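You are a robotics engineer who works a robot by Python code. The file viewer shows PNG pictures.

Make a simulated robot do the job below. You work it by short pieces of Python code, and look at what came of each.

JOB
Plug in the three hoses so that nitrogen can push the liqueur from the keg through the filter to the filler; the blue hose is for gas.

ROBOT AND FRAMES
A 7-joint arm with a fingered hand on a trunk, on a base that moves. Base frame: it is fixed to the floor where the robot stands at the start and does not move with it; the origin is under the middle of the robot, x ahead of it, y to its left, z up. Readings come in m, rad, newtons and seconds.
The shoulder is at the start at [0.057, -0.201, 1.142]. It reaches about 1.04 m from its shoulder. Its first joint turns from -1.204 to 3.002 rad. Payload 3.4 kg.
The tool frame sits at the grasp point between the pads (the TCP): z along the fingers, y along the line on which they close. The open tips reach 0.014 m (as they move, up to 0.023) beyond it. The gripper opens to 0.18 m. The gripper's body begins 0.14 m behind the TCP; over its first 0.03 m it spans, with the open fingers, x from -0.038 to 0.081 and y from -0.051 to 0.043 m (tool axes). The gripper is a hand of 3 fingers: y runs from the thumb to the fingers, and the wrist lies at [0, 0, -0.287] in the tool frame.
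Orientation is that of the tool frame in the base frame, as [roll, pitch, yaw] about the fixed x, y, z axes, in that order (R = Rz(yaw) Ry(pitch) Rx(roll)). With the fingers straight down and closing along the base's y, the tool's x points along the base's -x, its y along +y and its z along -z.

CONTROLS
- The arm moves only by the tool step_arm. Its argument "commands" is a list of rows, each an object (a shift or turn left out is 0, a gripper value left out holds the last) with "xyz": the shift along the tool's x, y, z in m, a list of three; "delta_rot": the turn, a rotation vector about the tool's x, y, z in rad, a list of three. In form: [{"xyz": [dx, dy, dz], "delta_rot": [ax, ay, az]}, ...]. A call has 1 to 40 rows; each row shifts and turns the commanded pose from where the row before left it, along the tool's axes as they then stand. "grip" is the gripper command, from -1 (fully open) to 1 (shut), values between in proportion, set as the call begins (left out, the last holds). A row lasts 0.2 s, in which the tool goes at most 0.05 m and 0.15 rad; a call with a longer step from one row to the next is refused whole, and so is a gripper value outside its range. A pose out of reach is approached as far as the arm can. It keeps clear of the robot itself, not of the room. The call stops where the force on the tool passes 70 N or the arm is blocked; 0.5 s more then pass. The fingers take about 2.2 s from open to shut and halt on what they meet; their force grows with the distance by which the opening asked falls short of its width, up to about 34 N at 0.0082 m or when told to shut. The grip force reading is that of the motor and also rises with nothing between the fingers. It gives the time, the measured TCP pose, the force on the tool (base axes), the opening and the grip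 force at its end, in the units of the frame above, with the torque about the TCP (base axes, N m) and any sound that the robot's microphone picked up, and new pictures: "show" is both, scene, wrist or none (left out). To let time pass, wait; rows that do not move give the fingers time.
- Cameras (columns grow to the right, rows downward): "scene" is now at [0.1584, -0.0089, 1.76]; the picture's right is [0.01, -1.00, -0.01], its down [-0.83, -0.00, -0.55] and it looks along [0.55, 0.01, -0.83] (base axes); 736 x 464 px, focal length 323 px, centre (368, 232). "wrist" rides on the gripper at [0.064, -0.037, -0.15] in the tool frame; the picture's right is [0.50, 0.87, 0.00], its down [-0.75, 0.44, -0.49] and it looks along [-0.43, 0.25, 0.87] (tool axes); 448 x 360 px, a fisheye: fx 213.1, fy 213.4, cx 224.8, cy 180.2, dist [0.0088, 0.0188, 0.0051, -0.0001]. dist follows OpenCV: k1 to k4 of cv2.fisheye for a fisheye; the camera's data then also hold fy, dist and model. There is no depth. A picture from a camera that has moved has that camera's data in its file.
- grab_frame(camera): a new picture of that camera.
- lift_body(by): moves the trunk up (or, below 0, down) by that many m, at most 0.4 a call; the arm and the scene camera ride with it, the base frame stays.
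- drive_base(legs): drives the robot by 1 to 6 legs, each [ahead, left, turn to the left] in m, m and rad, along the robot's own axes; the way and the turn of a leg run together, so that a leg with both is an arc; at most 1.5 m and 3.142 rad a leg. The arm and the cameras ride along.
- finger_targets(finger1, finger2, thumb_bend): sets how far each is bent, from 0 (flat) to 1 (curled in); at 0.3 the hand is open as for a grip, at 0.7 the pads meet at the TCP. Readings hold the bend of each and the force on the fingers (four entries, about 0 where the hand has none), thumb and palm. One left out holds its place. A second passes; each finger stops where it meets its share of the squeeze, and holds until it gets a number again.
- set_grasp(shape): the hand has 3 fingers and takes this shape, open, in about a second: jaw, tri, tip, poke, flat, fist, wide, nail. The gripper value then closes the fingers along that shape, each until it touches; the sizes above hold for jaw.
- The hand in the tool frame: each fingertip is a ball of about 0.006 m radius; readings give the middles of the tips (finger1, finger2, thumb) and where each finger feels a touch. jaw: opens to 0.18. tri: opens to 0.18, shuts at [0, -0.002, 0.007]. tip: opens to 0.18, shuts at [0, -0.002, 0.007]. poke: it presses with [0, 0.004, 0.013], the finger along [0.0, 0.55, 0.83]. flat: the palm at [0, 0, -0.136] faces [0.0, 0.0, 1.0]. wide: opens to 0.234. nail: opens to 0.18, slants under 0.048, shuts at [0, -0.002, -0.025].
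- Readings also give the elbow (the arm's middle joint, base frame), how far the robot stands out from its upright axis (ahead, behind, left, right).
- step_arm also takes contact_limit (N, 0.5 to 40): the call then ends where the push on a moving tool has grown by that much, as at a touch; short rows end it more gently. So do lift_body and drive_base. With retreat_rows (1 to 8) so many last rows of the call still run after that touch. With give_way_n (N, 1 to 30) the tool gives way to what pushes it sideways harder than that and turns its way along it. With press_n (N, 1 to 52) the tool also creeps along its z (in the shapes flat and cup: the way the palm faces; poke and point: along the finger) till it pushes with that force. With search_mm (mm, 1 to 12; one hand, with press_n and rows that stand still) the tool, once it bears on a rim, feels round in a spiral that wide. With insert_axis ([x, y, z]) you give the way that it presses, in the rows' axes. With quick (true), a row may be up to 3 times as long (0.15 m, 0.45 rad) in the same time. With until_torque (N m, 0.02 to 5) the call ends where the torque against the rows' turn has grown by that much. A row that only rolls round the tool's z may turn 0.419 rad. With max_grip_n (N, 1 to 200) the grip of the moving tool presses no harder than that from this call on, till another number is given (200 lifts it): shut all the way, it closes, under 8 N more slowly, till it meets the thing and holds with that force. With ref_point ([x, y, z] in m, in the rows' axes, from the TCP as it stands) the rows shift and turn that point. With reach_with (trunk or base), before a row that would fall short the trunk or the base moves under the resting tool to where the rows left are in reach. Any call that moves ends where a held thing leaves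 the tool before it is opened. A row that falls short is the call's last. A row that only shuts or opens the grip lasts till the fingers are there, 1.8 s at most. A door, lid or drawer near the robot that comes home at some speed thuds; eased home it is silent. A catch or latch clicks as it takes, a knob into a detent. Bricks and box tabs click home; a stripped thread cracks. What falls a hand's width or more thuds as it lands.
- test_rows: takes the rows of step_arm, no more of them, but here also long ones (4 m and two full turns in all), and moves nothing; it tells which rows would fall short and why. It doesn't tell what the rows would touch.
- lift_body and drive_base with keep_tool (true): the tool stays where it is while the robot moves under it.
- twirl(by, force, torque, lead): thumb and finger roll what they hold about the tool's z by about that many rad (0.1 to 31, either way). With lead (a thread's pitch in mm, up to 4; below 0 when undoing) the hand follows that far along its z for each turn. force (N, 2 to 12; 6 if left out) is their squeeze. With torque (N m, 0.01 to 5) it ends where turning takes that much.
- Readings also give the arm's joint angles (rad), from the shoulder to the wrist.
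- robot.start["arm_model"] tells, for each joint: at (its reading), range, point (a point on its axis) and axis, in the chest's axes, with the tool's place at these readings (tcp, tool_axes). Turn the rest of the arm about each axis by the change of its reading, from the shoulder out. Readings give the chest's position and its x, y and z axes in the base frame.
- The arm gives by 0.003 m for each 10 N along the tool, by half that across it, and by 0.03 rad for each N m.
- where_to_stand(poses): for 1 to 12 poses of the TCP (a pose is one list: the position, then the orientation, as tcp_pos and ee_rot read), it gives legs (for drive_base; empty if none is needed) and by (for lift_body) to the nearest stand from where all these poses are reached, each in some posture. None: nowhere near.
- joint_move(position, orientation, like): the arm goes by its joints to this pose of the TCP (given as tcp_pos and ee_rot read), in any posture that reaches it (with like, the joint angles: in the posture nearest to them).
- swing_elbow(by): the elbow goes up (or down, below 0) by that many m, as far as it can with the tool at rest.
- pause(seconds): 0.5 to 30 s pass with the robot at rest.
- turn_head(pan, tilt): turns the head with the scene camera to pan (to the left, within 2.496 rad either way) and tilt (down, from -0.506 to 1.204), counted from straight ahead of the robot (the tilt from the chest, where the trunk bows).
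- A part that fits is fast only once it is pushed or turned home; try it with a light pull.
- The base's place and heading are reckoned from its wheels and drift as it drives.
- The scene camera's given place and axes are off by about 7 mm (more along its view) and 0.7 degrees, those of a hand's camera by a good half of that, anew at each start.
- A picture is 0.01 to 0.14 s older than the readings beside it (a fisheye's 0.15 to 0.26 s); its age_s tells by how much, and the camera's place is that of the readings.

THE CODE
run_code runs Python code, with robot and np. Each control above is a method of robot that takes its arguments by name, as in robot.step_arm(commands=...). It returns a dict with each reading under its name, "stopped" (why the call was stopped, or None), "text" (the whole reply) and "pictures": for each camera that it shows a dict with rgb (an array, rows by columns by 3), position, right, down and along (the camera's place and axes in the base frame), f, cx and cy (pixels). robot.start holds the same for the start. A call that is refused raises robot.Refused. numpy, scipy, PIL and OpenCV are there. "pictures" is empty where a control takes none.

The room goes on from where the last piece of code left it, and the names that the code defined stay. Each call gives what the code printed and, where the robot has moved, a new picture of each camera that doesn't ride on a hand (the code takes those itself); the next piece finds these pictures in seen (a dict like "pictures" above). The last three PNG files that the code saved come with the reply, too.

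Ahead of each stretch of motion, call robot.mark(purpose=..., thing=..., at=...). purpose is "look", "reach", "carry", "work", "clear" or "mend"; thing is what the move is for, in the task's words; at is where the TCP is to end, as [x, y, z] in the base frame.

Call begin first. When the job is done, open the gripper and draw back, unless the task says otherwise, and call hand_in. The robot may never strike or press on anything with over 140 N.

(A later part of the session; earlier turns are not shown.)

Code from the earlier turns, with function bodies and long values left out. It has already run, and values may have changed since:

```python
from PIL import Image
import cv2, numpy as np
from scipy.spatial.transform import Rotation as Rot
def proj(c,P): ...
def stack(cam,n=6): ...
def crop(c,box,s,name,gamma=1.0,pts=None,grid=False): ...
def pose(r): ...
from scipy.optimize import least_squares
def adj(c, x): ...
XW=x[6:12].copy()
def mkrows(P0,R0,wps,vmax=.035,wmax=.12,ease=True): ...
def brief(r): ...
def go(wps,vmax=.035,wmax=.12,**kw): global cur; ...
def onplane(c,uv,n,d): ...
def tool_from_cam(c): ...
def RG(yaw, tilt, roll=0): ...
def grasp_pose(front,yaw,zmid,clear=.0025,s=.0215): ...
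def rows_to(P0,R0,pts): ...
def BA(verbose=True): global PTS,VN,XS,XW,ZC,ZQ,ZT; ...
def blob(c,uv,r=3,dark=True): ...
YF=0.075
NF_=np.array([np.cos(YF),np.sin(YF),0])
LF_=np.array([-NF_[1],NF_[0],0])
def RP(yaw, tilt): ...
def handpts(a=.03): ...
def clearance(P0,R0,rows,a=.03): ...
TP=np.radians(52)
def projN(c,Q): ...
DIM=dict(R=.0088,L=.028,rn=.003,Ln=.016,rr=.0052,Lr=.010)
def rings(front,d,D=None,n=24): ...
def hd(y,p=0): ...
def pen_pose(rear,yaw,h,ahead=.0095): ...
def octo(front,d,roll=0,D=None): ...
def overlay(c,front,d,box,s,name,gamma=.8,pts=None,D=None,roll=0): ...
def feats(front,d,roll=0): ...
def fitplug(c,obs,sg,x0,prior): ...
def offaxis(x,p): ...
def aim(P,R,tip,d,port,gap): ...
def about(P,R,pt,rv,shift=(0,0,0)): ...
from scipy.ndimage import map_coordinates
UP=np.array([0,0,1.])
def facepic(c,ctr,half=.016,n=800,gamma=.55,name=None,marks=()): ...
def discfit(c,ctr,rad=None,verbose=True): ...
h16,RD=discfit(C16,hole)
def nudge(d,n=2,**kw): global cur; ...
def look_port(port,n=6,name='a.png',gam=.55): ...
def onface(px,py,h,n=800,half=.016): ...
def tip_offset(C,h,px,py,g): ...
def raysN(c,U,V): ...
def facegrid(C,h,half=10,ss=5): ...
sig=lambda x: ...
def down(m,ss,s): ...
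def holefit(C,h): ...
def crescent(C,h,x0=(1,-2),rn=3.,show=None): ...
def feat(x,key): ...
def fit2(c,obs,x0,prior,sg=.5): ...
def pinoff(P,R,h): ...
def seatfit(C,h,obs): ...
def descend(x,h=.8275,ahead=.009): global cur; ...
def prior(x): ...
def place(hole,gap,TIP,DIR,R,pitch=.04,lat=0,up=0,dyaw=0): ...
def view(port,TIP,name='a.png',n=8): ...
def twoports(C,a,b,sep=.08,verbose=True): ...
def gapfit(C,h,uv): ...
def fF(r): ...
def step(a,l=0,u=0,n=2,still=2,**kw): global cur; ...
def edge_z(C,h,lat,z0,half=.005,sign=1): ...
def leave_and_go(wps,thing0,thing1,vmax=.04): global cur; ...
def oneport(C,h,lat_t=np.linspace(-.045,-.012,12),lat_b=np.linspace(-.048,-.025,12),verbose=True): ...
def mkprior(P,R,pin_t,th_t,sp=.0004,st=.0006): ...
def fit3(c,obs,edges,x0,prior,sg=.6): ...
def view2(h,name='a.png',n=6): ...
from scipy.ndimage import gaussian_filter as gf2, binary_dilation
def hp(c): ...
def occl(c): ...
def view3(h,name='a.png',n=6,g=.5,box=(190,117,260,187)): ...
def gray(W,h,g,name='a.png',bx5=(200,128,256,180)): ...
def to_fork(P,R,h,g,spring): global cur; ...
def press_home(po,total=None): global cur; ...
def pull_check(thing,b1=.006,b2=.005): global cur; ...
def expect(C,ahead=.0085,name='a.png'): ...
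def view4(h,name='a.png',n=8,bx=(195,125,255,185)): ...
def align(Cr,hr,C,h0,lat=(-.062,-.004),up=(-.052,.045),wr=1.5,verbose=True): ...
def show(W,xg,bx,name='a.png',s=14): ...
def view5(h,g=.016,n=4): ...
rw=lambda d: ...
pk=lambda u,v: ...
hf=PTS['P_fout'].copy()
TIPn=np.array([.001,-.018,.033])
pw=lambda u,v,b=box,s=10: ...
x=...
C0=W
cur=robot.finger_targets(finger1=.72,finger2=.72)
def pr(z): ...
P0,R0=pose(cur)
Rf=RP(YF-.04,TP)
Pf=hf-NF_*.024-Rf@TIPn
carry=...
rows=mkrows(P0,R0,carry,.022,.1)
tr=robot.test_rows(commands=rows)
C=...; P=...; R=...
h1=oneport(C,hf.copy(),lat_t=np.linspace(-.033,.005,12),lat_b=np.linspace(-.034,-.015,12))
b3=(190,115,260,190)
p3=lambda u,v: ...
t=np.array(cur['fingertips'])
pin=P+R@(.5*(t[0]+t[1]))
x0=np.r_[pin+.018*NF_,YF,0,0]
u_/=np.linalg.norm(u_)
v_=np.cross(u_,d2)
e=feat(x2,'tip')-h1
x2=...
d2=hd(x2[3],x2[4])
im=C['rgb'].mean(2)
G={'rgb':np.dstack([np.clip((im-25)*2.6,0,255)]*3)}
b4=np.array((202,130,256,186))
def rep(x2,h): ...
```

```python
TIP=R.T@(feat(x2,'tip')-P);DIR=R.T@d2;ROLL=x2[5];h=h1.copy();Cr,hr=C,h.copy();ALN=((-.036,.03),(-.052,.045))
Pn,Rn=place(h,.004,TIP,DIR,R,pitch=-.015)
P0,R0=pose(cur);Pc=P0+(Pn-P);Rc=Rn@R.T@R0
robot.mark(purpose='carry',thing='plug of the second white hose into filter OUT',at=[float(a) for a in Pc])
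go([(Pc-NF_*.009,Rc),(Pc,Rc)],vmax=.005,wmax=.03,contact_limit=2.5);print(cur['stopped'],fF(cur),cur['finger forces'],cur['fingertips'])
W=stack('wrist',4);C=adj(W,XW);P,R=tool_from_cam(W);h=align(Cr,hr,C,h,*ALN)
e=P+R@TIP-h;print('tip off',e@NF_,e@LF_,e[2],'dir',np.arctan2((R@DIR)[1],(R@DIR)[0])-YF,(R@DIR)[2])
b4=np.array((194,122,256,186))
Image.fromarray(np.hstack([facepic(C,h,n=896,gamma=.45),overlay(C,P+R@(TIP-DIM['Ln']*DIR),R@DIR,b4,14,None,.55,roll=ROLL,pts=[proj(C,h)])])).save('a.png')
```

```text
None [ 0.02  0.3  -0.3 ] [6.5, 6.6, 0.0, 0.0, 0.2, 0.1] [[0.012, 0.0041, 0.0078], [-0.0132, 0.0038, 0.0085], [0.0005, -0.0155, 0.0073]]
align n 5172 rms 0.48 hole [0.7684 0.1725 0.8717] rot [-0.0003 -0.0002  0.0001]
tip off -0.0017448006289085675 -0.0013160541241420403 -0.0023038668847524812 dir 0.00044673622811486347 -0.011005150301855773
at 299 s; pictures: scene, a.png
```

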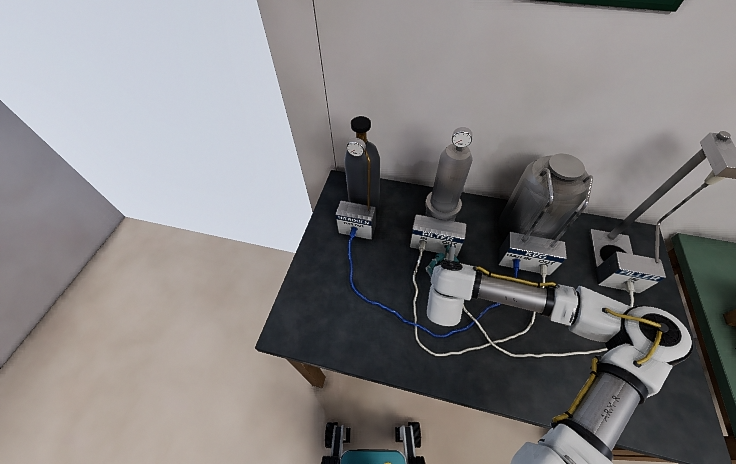

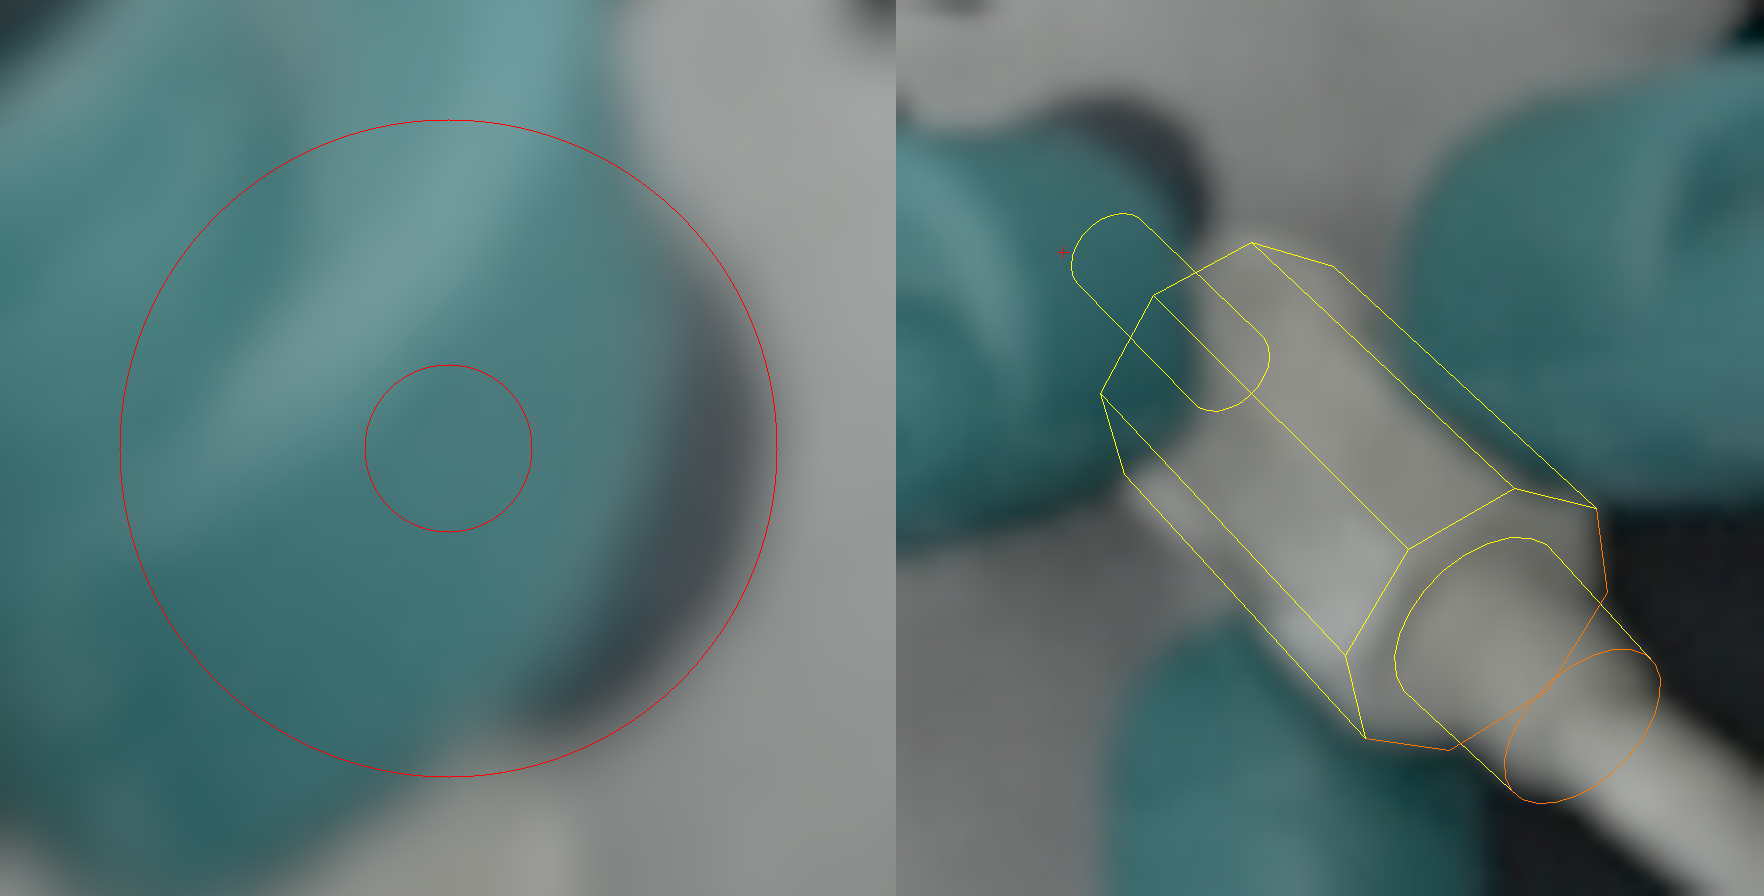

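```python
def plugmask(c):
    Pq,Rq=c['_PR'];m=np.zeros(c['rgb'].shape[:2],np.uint8);d=Rq@DIR;f=Pq+Rq@(TIP-DIM['Ln']*DIR)
    F,B=octo(f,d,ROLL);pts=projN(c,np.vstack([F,B,B-d*.03,F+d*.016]));cv2.fillConvexPoly(m,cv2.convexHull(pts.astype(np.int32)),1);return m>0
def align2(Cr,hr,C,h0,wr=1.5,verbose=True,lat=(-.044,.124)):
    L,U=np.meshgrid(np.arange(lat[0],lat[1],.0006),np.arange(-.052,.05,.0006));L,U=L.ravel(),U.ravel()
    keep=(L<.045)|(U>.006)
    keep&=~((L<-.036)&(U<-.045))
    G0=(L[:,None]*LF_+U[:,None]*UP)[keep]
    def smp(im,uv):return map_coordinates(im,[uv[:,1],uv[:,0]],order=1,cval=np.nan)
    ok=np.ones(len(G0),bool)
    for c_,h_ in((Cr,hr),(C,h0)):
        t_,b_=occl(c_);uv=projN(c_,h_+G0)
        ok&=(smp(binary_dilation(t_,iterations=7).astype(float),uv)<.1)&(smp(binary_dilation(plugmask(c_),iterations=6).astype(float),uv)<.1)&(uv[:,1]>6)&(uv[:,0]>6)
    ok&=~((projN(C,h0+G0)[:,0]<128)|(projN(Cr,hr+G0)[:,0]<128))
    G=G0[ok];A0,B0=hp(Cr),hp(C);x=np.r_[0,0,0,1.,0,0,0]
    for sg in(2.5,1.2,0):
        A,B=(gf2(A0,sg)*2,gf2(B0,sg)*2) if sg else (A0,B0)
        ref=smp(A,projN(Cr,hr+G))
        def ff(x):
            r=np.nan_to_num(smp(B,projN(C,h0+x[:3]+G+np.cross(x[4:7],G)))-x[3]*ref)/.05
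            return np.r_[np.sign(r)*np.sqrt(2*(np.sqrt(1+r**2)-1)),x[4:7]/.003*wr*10]
        s=least_squares(ff,x,x_scale=[.001]*3+[.1]+[.003]*3);x=s.x
    if verbose:
        print('align2 n',ok.sum(),'rms',np.sqrt(np.mean(s.fun**2)).round(3),'hole',h0+x[:3],'rot',x[4:])
    align2.G=G;return h0+x[:3]
Wr_={k:v for k,v in Cr.items()}
# tool pose of the reference picture, from the camera's place
def PRfromC(c,cref,Pref,Rref):
    M=lambda c:np.array([c['right'],c['down'],c['along']]).T
    Rr=M(c)@M(cref).T;return c['position']+Rr@(Pref-cref['position']),Rr@Rref
C['_PR']=(P,R);Cr['_PR']=PRfromC(Cr,C,P,R)
h2=align2(Cr,hr,C,h)
e=P+R@TIP-h2;print('tip off',e@NF_,e@LF_,e[2])
a=crop(C,(110,50,300,240),5,None,.7)
for q_ in projN(C,h2+align2.G[::23]):cv2.circle(a,(int((q_[0]+.5-110)*5),int((q_[1]+.5-50)*5)),1,(255,0,0),-1)
Image.fromarray(a).save('b.png')
for hh in(h2,):
    t_=edge_z(C,hh,np.linspace(-.033,.005,12),.0338,.004,-1);b_=edge_z(C,hh,np.linspace(-.036,-.022,12),-.048,.005,1)
    print(np.median(t_[:,1]),np.median(b_[:,1]),.08175/(np.median(t_[:,1])-np.median(b_[:,1])))
```

```text
align2 n 12059 rms 0.679 hole [0.7685 0.1726 0.8715] rot [-0.0016  0.0002  0.0042]
tip off -0.0019004672997870668 -0.0013957859353319667 -0.0020534314792757247
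0.033649838943600116 -0.04718748137708313 1.0112903257517214
at 299 s; pictures: b.png
```

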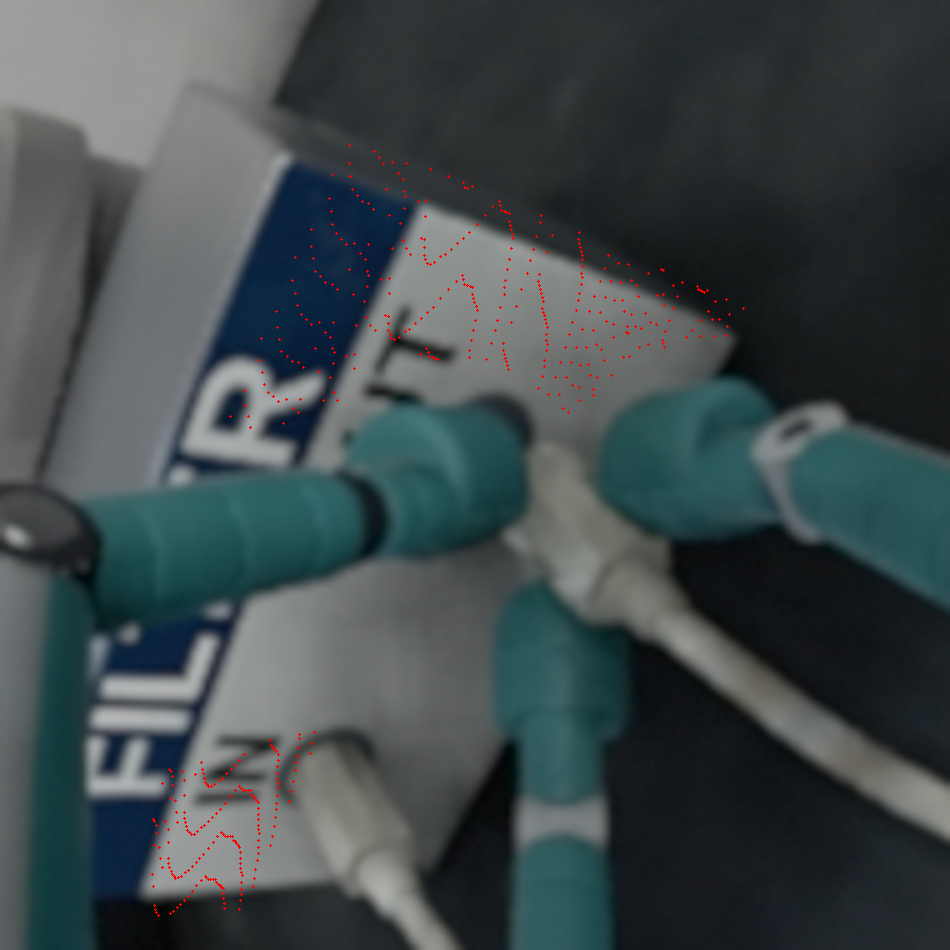

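```python
def edge_l(C,h,ups,l0,w=.004):
    g=C['rgb'].mean(2);out=[]
    ls=np.arange(l0-w,l0+w,.00005)
    for u in ups:
        uv=projN(C,h+ls[:,None]*LF_+u*UP);v=map_coordinates(g,[uv[:,1],uv[:,0]],order=3)
        a,b=v[:15].mean(),v[-15:].mean();f=(v-a)/(b-a);out.append(ls[0]+np.sum(1-np.clip(f,-.1,1.1))*.00005)
    return np.array(out)
for nm,c_,h_ in(('ref',Cr,hr),('now',C,h2)):
    r_=edge_l(c_,h_,np.linspace(-.012,.012,9),-.04);l_=edge_l(c_,h_,np.linspace(.014,.028,8),.12,.005)
    l2=edge_l(c_,h_,np.linspace(-.012,.0,4),.12,.005);r2=edge_l(c_,h_,np.linspace(.014,.028,8),-.04)
    print(nm,'right',(r_*1e3).round(2),(r2*1e3).round(2),'left',(l_*1e3).round(2),(l2*1e3).round(2),'k',.08/(np.median(l_)+np.median(r2)),'range',np.linalg.norm(h_-c_['position']))
for nm,c_,h_ in(('ref',Cr,hr),('now',C,h2)):
    print(nm,(edge_z(c_,h_,np.linspace(-.036,-.015,12),-.048,.005,1)*1e3).round(2).T)
    print(nm,(edge_z(c_,h_,np.linspace(-.036,.11,16),.0338,.004,-1)*1e3).round(2).T)
```

```text
ref right [-38.76 -38.72 -38.71 -38.7  -38.66 -38.63 -38.6  -38.47 -38.45] [-38.44 -38.44 -38.42 -38.41 -38.33 -38.31 -38.31 -38.37] left [116.45 116.7  116.99 117.09 116.83 116.72 116.96 116.92] [116.84 116.67 116.66 116.67] k 1.019292848420578 range 0.21377203459563462
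now right [-38.83 -38.67 -38.63 -38.73 -38.67 -38.67 -38.39 -38.44 -38.55] [-38.51 -38.36 -38.22 -38.28 -38.36 -38.42 -38.52 -38.22] left [117.18 117.25 117.35 117.28 117.15 117.24 117.21 117.06] [116.95 116.91 117.07 116.96] k 1.0144206881014832 range 0.19820289526212054
ref [[-36.   -34.09 -32.18 -30.27 -28.36 -26.45 -24.55 -22.64 -20.73 -18.82
  -16.91 -15.  ]
 [-48.46 -48.39 -48.45 -48.56 -48.52 -48.41 -48.29 -48.09 -48.06 -48.05
  -47.92 -48.3 ]]
ref [[-36.   -26.27 -16.53  -6.8    2.93  12.67  22.4   71.07  80.8   90.53
  100.27 110.  ]
 [ 33.33  33.4   33.41  33.53  33.62  33.83  33.79  34.34  34.5   34.74
   35.04  35.17]]
now [[-36.   -34.09 -32.18 -30.27]
 [-46.85 -47.18 -47.38 -47.18]]
now [[-36.   -26.27 -16.53  -6.8    2.93  41.87  51.6   61.33  71.07  80.8
   90.53 100.27 110.  ]
 [ 33.54  33.61  33.59  33.61  33.75  34.05  33.84  34.05  34.31  34.11
   34.37  34.42  34.58]]
at 299 s; pictures: none, as the robot has not moved
```

```python
print(RD)
def face_obs(c_,h_,bl):
    o={}
    t_=edge_z(c_,h_,np.linspace(-.035,.113,30),.0338,.004,-1);o['top']=projN(c_,h_+t_[:,:1]*LF_+t_[:,1:]*UP)
    b_=edge_z(c_,h_,bl,-.048,.005,1);o['bot']=projN(c_,h_+b_[:,:1]*LF_+b_[:,1:]*UP)
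    us=np.linspace(-.04,.028,18);r_=edge_l(c_,h_,us,-.039);o['right']=projN(c_,h_+r_[:,None]*LF_+us[:,None]*UP)
    us=np.r_[np.linspace(.008,.028,8),np.linspace(-.012,.004,4)];l_=edge_l(c_,h_,us,.117,.005);o['left']=projN(c_,h_+l_[:,None]*LF_+us[:,None]*UP)
    return o
o=face_obs(Cr,hr,np.r_[np.linspace(-.036,-.012,10),np.linspace(.07,.09,6)])
a=crop(Cr,(120,50,260,220),6,None,.7)
for k_,v in o.items():
    for q_ in v:cv2.circle(a,(int((q_[0]+.5-120)*6),int((q_[1]+.5-50)*6)),2,(255,0,0),-1)
Image.fromarray(a).save('b.png')
Image.fromarray(np.hstack([facepic(Cr,hr+.08*LF_,n=700,gamma=.6),facepic(C,h2+.08*LF_,n=700,gamma=.6)])).save('a.png')
```

```text
0.011784131369619031
at 299 s; pictures: b.png, a.png
```

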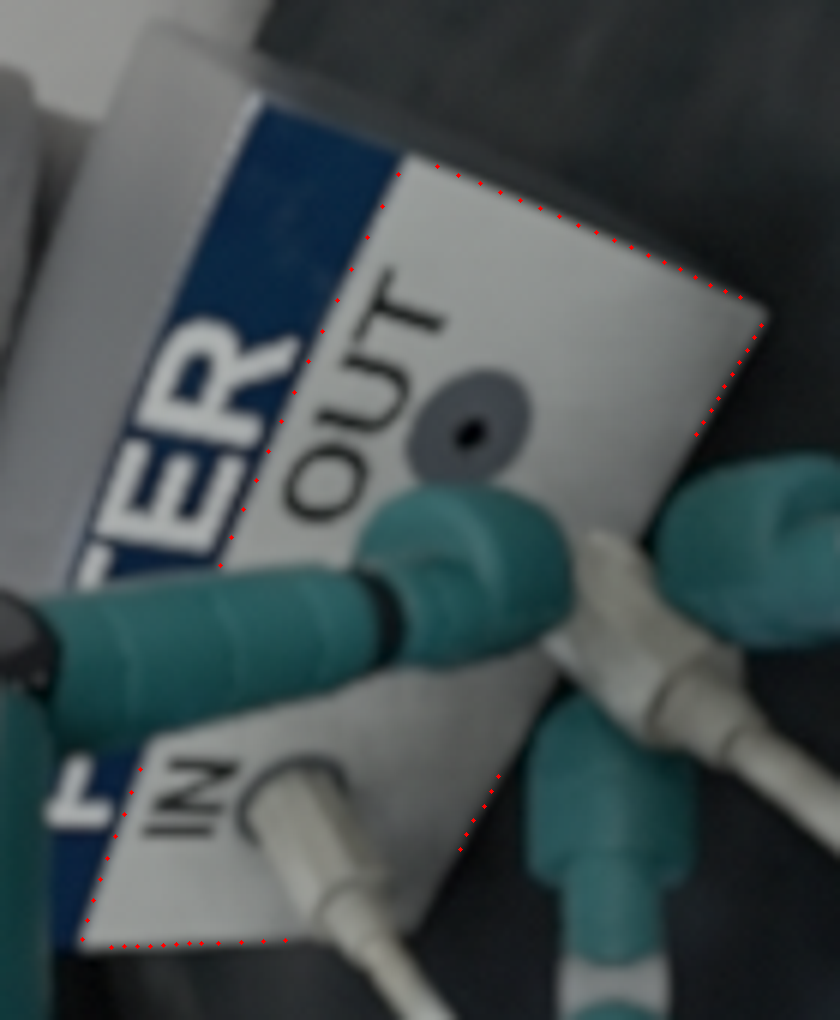

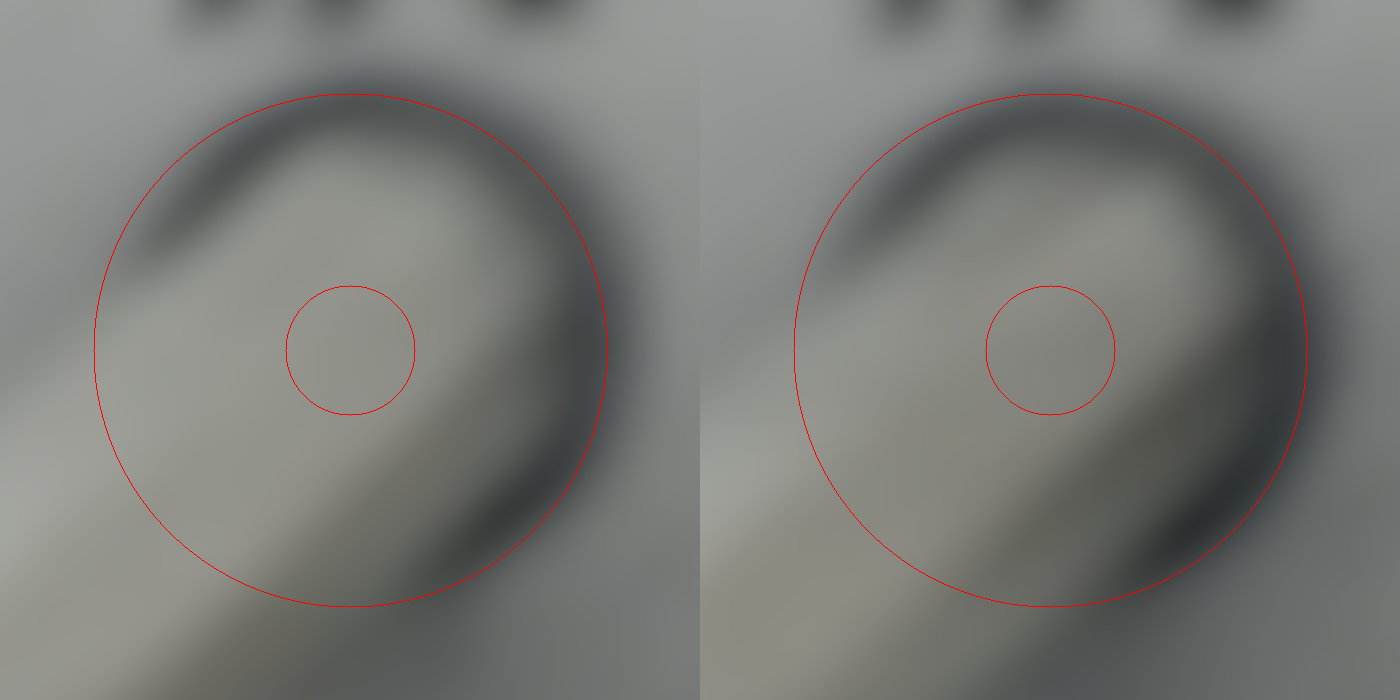

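```python
far=proj(Cr,hr+.0789*LF_+.0008*UP)
def solve(sz,srot):
    c=Cr['position']
    def geo(x):
        Rm=Rot.from_rotvec(x[1:4]).as_matrix();H=c+(hr-c)*x[0];n,l,u=Rm@NF_,Rm@LF_,Rm@UP
        def to(uv):
            D=raysN(Cr,uv[:,0],uv[:,1]);Q=c+D*(((H-c)@n)/(D@n))[:,None]-H;return Q@l,Q@u
        return to
    def f(x):
        to=geo(x);w,zt,zb=x[4:7];fl,fu=to(np.array([far]))
        return np.r_[(to(o['top'])[1]-zt)/.0004,(to(o['bot'])[1]-zb)/.0008,(to(o['right'])[0]+w)/.0004,(to(o['left'])[0]-.08-w)/.0006,(fl-.08)/.0004,fu/.0004,(zt-zb-.08175)/sz,x[1:4]/srot]
    s=least_squares(f,[1,0,0,0,.04,.0338,-.048],x_scale=[.01]*4+[.001]*3);sd=np.sqrt(np.diag(np.linalg.inv(s.jac.T@s.jac)))
    print(s.x.round(4),'sd',sd.round(4),'rms',np.sqrt(np.mean(s.fun**2)).round(2),s.fun[-6:].round(1));return s.x
for sz,sr in((.0002,.01),(.01,.01),(.0004,.005)):xs=solve(sz,sr)
```

```text
[ 1.002  -0.0034 -0.0009 -0.024   0.0387  0.0338 -0.0479] sd [0.0044 0.0022 0.005  0.0032 0.0002 0.0001 0.0002] rms 0.45 [ 1.6 -1.  -0.1 -0.3 -0.1 -2.4]
[ 1.0009 -0.0039  0.0008 -0.0246  0.0386  0.0337 -0.0478] sd [0.006  0.0028 0.0077 0.004  0.0003 0.0003 0.0006] rms 0.45 [ 1.4 -1.1 -0.  -0.4  0.1 -2.5]
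[ 1.0089 -0.0003  0.0022 -0.0183  0.0389  0.034  -0.048 ] sd [0.0039 0.002  0.0039 0.0027 0.0002 0.0002 0.0002] rms 0.62 [ 2.  -0.8  0.5 -0.1  0.4 -3.7]
at 299 s; pictures: none, as the robot has not moved
```

```python
hr=Cr['position']+(hr-Cr['position'])*1.004
def view6(h,n=4):
    W=stack('wrist',n);C=adj(W,XW);P,R=tool_from_cam(W);C['_PR']=(P,R);h=align2(Cr,hr,C,h)
    e=P+R@TIP-h;print('tip off mm',np.round([e@NF_*1e3,e@LF_*1e3,e[2]*1e3],2),'dir',round(np.arctan2((R@DIR)[1],(R@DIR)[0])-YF,3),round((R@DIR)[2],3),'pinch',pinoff(P,R,h))
    b4=np.array((194,122,256,186));im=C['rgb'].mean(2);G={'rgb':np.dstack([np.clip((im-20)*2.4,0,255)]*3)};G.update({k:v for k,v in C.items() if k!='rgb'})
    Image.fromarray(np.hstack([overlay(c_,P+R@(TIP-DIM['Ln']*DIR),R@DIR,b4,14,None,g_,roll=ROLL,pts=[proj(C,h)]) for c_,g_ in((C,.55),(G,.9))])).save('a.png');return W,C,h,P,R
h=align2(Cr,hr,C,h2);e=P+R@TIP-h;print(e@NF_,e@LF_,e[2])
step(0,-(e@LF_),-e[2],n=1,still=2)
W,C,h,P,R=view6(h)
```

```text
align2 n 12041 rms 0.675 hole [0.7691 0.1728 0.871 ] rot [-0.0016  0.0003  0.0042]
-0.002477614671751484 -0.0016211193740737057 -0.001567901059929988
None F [-0.44  0.18 -0.26] fing [6.7, 6.5, 0.0, 0.0, 0.2, 0.0] heard None
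align2 n 11952 rms 0.647 hole [0.7694 0.1717 0.871 ] rot [-0.0015  0.0004  0.0046]
tip off mm [-2.17  0.16 -0.03] dir 0.003 -0.013 pinch [-0.035   0.0003  0.0004]
at 299 s; pictures: scene, a.png
```

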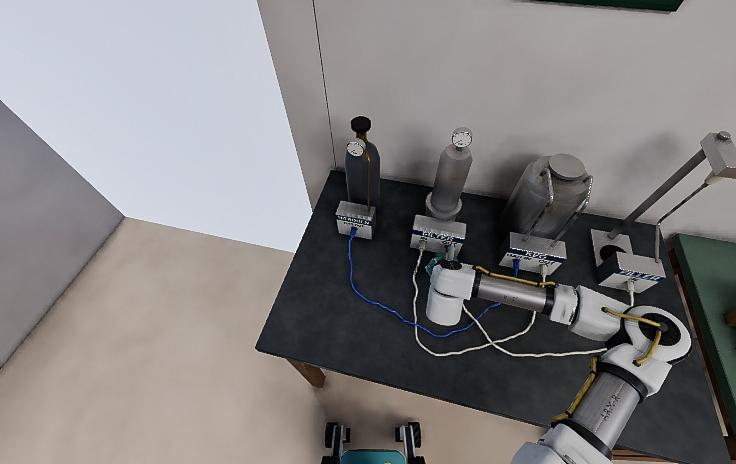

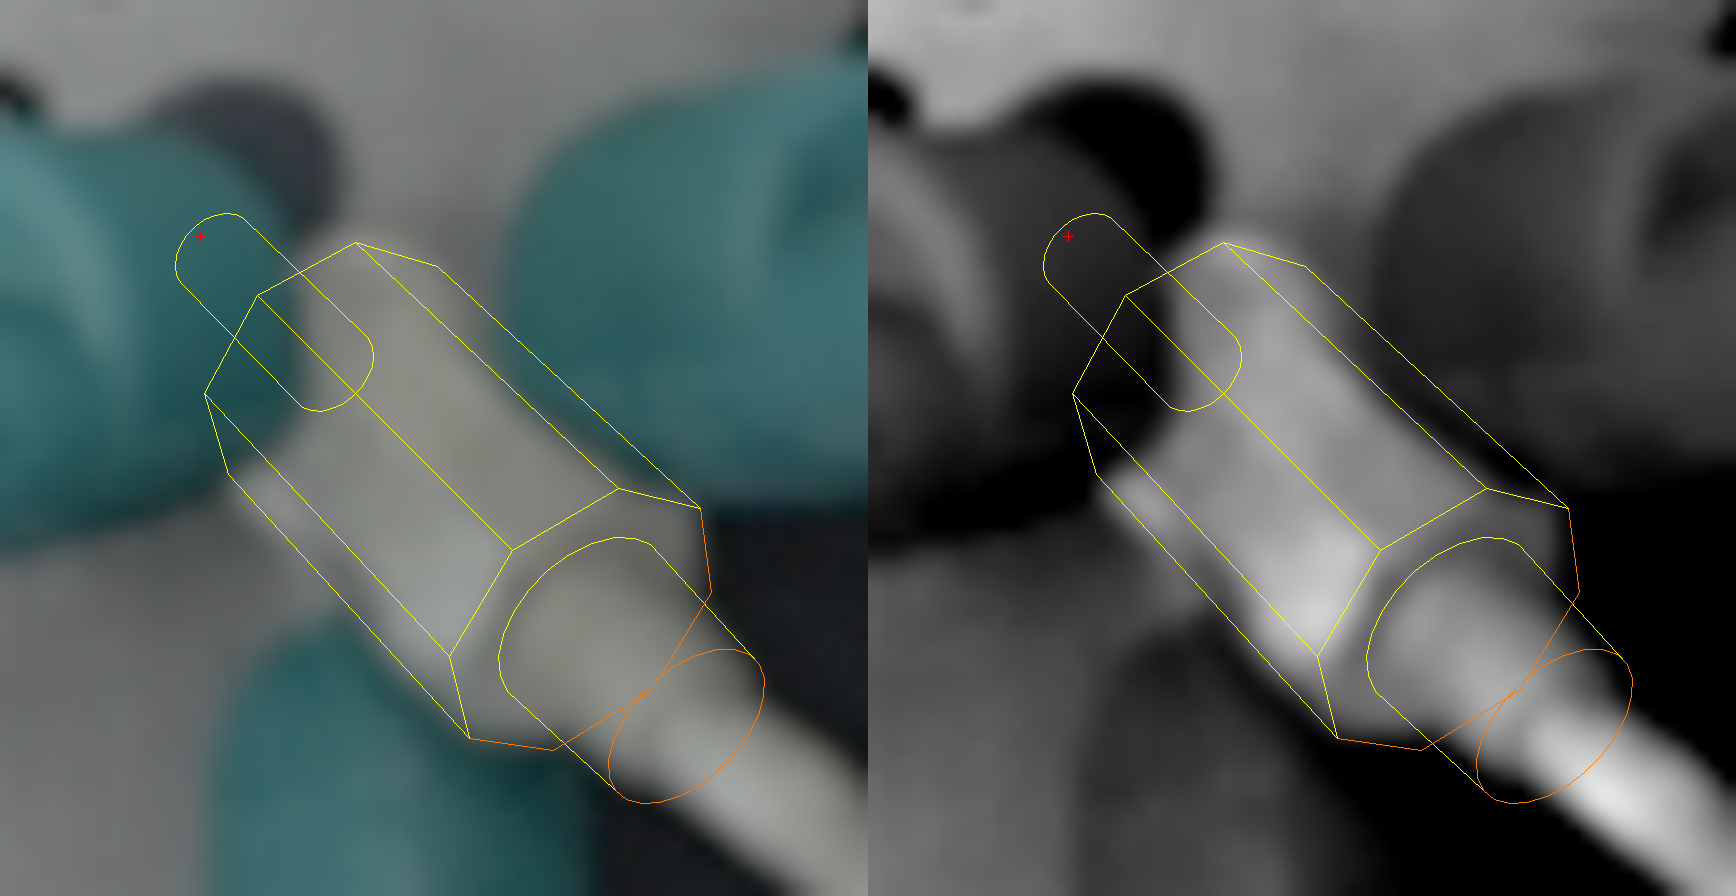

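```python
P0,R0=pose(cur)
robot.mark(purpose='work',thing='push the plug of the white hose into filter OUT',at=[float(a) for a in P0+NF_*.006])
step(.006,-.0002,.0001,n=4,still=2,contact_limit=2.5)
W,C,h,P,R=view6(h)
```

```text
stopped in row 4: the force on the tool changed by as much as was asked; the commanded pose now lies on the row's line, as far along as the tool got F [0.44 0.47 0.1 ] fing [6.6, 6.7, 0.1, 0.0, 0.1, 0.0] heard None
align2 n 12082 rms 0.681 hole [0.7704 0.1726 0.87  ] rot [-0.0021  0.0002  0.0048]
tip off mm [-0.07  0.2   0.58] dir 0.003 -0.01 pinch [-0.0338  0.0002 -0.0001]
at 301 s; pictures: scene, a.png
```

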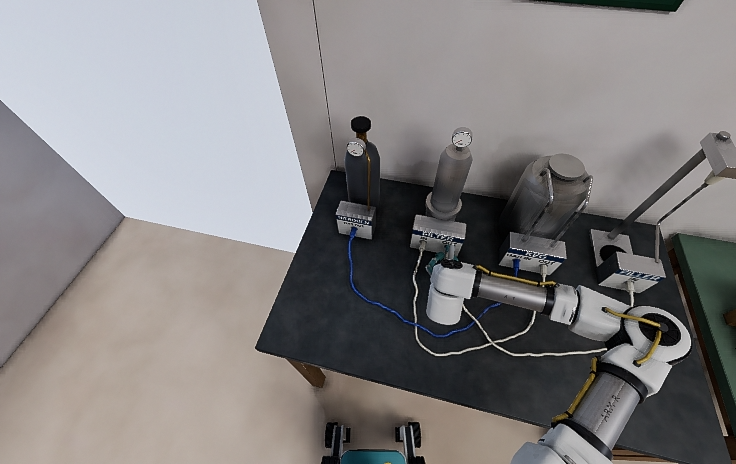

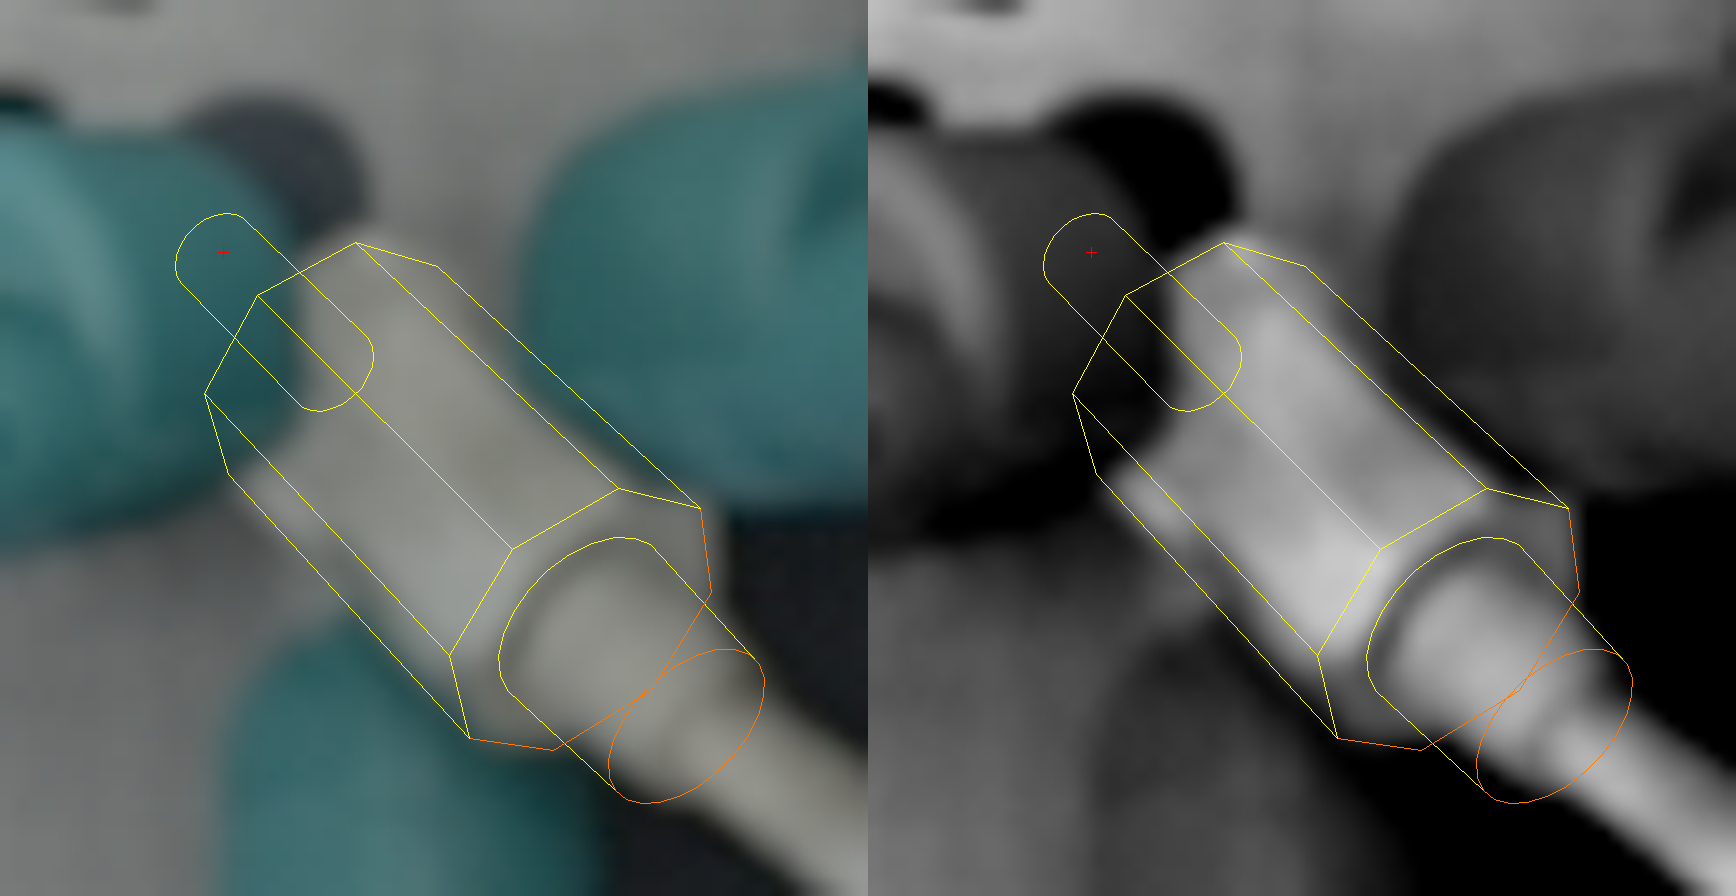

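```python
W=stack('wrist',12);C=adj(W,XW);P,R=tool_from_cam(W);C['_PR']=(P,R);h=align2(Cr,hr,C,h)
def edgefit(c,x0,edges,prior,bias=0.,name=None,bx=None,D=None,it=4,lin=1.0):
    D=D or DIM;g=(c['rgb'].mean(2)/255.)**lin;x=np.array(x0,float)
    def pts(x):
        d=hd(x[3],x[4]);F,B=octo(x[:3],d,x[5],D);o=[]
        u=np.cross(d,UP);u/=np.linalg.norm(u);v=np.cross(u,d)
        for e in edges:
            if e[0]=='rel':   # silhouette of the strain relief
                cc=x[:3]-d*(D['L']+.005);w=np.cross(d,cc-c['position']);w*=e[1]/np.linalg.norm(w)
                A=x[:3]-d*D['L']+w*D['rr'];Bq=A-d*D['Lr']
            else:
                A=(F if e[0][0]=='F' else B)[int(e[0][1])];Bq=(F if e[1][0]=='F' else B)[int(e[1][1])]
            a,b=proj(c,A),proj(c,Bq);n=np.array([b[1]-a[1],a[0]-b[0]]);n/=np.linalg.norm(n)
            ref=proj(c,x[:3]-d*(D['L']+.005 if e[0]=='rel' else D['L']/2))
            if n@(.5*(a+b)-ref)<0:n=-n
            for s in np.linspace(e[2],e[3],3):o.append((a+(b-a)*s,n,e[4]))
        return o
    ts=np.arange(-2.2,2.21,.05)
    for k in range(it):
        ob=[]
        for p_,n,sg in pts(x):
            uv=p_+ts[:,None]*n;v=map_coordinates(g,[uv[:,1],uv[:,0]],order=3);dv=-np.diff(v);j=np.argmax(dv);w=np.clip(dv-.5*dv[j],0,None)*(np.abs(np.arange(len(dv))-j)<28)
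            ob.append(p_+n*((w*(ts[1:]+ts[:-1])/2).sum()/w.sum()-bias))
        f=lambda x:np.r_[[(o_-p_)@n/sg for o_,(p_,n,sg) in zip(ob,pts(x))],prior(x)]
        s=least_squares(f,x,x_scale=[.001]*3+[.03]*3);x=s.x
    sd=np.sqrt(np.diag(np.linalg.inv(s.jac.T@s.jac)))
    r=np.array([(o_-p_)@n for o_,(p_,n,sg) in zip(ob,pts(x))]).reshape(-1,3)
    print('x',x.round(4),'sd',sd[3:].round(3),'prior',np.round(prior(x),1));print({(e[0],e[1]):round(float(m),2) for e,m in zip(edges,r.mean(1))})
    if name:
        a=overlay(c,x[:3],hd(x[3],x[4]),np.array(bx),16,None,.55,roll=x[5],D=D)
        for o_ in ob:cv2.circle(a,(int((o_[0]+.5-bx[0])*16),int((o_[1]+.5-bx[1])*16)),3,(255,0,0),-1)
        Image.fromarray(a).save(name)
    return x
t=np.array(cur['fingertips']);print(t);pin=P+R@(.5*(t[0]+t[1]))
def pr(z):
    d=hd(z[3],z[4]);u=np.cross(d,UP);u/=np.linalg.norm(u);v=np.cross(u,d)
    return [(pin-z[:3])@u/.0004,((pin-z[:3])@v-.0005)/.0015,z[5]/.1]
E=[('F1','F0',.5,.85,.25),('F3','B3',.05,.25,.4),('F3','B3',.55,.9,.3),('B3','B4',.25,.6,.3),('B7','B6',.3,.8,.3),('B1','B2',.2,.8,.4),('B0','B1',.2,.8,.4),('rel',1,.6,.85,.4),('rel',-1,.6,.85,.4)]
d=R@DIR;x0=np.r_[P+R@(TIP-DIM['Ln']*DIR)-NF_*.0005,np.arctan2(d[1],d[0]),np.arcsin(d[2])+.02,ROLL]
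x3=edgefit(C,x0,E,pr,0,'a.png',(200,130,256,186));rep(x3,h)
# the same on the picture of the plug lying on the table
C0c=adj(C0,XW)
E0=[('F1','F0',.6,.9,.25),('F3','B3',.05,.25,.4),('F3','B3',.55,.9,.3),('B3','B4',.25,.6,.3),('B7','B6',.3,.8,.3),('B1','B2',.2,.8,.4),('B0','B1',.2,.8,.4),('rel',1,.6,.85,.4),('rel',-1,.6,.85,.4)]
x4=edgefit(C0c,x+[-.001,0,0,0,0,0],E0,lambda z:[(z[2]-.8283)/.001,z[5]/.1],0,'b.png',(205,130,261,186))
```

```text
align2 n 11928 rms 0.674 hole [0.7704 0.1726 0.87  ] rot [-0.0021  0.0002  0.0047]
[[ 0.0123  0.0055  0.0083]
 [-0.013   0.0052  0.0078]
 [ 0.0005 -0.0155  0.0073]]
x [0.7573 0.1725 0.8693 0.058  0.0902 0.1092] sd [0.008 0.011 0.048] prior [2.4 1.3 1.1]
{('F1', 'F0'): -0.08, ('F3', 'B3'): -0.34, ('B3', 'B4'): -0.08, ('B7', 'B6'): 0.03, ('B1', 'B2'): -0.03, ('B0', 'B1'): -0.06, ('rel', 1): -1.06, ('rel', -1): -1.45}
TIP [-0.003  -0.0163  0.0365] DIR [-0.0468 -0.6586  0.751 ] pin ahead 0.007474015185047554 pin up 0.002470929205939059 thumb up 0.018637844883484845
tip off 0.002029824371550843 0.000544309118877822 0.0006447026503683118
[-0.0338  0.0002 -0.0001]
x [ 0.3745  0.2876  0.8266  1.7498  0.1302 -0.2669] sd [0.008 0.015 0.036] prior [-1.7 -2.7]
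{('F1', 'F0'): -0.09, ('F3', 'B3'): 0.29, ('B3', 'B4'): 0.29, ('B7', 'B6'): -0.17, ('B1', 'B2'): 0.12, ('B0', 'B1'): -0.27, ('rel', 1): -0.87, ('rel', -1): -0.34}
at 301 s; pictures: a.png, b.png
```

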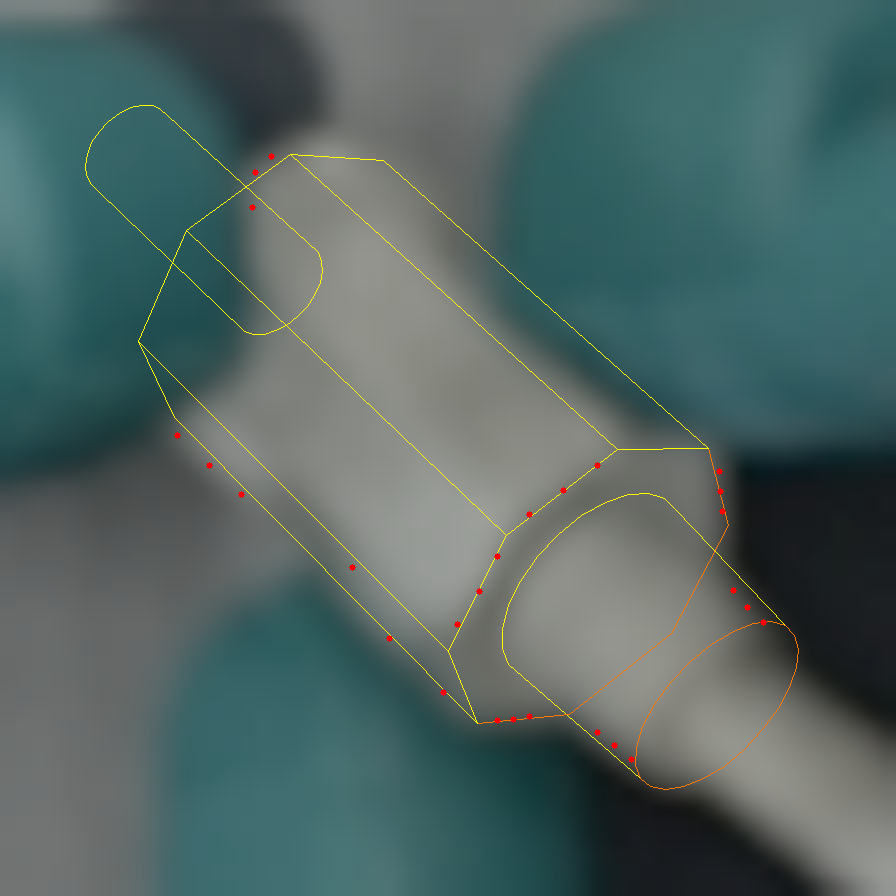

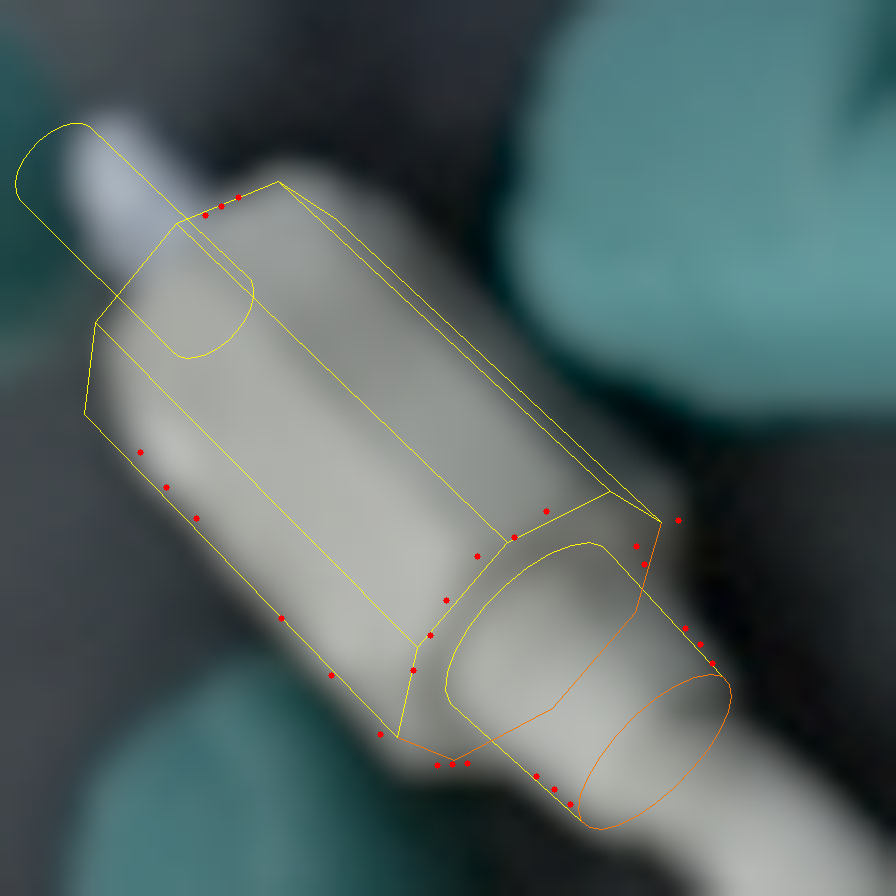

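```python
def tiltabout(pitch_down,yaw,shift,n=2,still=2):
    global cur
    P0,R0=pose(cur);t=np.array(cur['fingertips']);pin0=P0+R0@(.5*(t[0]+t[1]))
    Q=Rot.from_rotvec(LF_*pitch_down+UP*yaw).as_matrix();Pn=pin0+Q@(P0-pin0)+shift;Rn=Q@R0
    Qh=Rot.from_rotvec((LF_*pitch_down+UP*yaw)/2).as_matrix()
    rows=rows_to(P0,R0,[(.5*(P0+Pn),Qh@R0),(Pn,Rn)])+[{'xyz':[0,0,0]}]*still
    cur=robot.step_arm(commands=rows);print(cur['stopped'],fF(cur),cur['finger forces'],cur['fingertips'])
# the plug's present seat in the hand
tp=onplane(C,(208.1,138.5),NF_,h@NF_-.0002);e=tp-h;print('tip on the face',e@NF_,e@LF_,e[2])
dn=hd(YF-.002,.03);TIP=R.T@(tp-P);DIR=R.T@dn
tiltabout(.042,0,-NF_*.0007+LF_*.0006)
W,C,h,P,R=view6(h)
```

```text
tip on the face -0.0002000000000000188 -0.0007572286212427305 0.002170696800386507
None [-0.16  0.12 -0.25] [6.5, 6.5, 0.1, 0.0, 0.1, 0.0] [[0.0123, 0.0055, 0.0083], [-0.013, 0.0052, 0.0078], [0.0005, -0.0155, 0.0073]]
align2 n 12437 rms 0.658 hole [0.7696 0.1721 0.8705] rot [-0.002   0.0001  0.0049]
tip off mm [-0.51  0.53  0.65] dir -0.001 -0.015 pinch [-0.0342  0.0014 -0.0001]
at 302 s; pictures: scene, a.png
```

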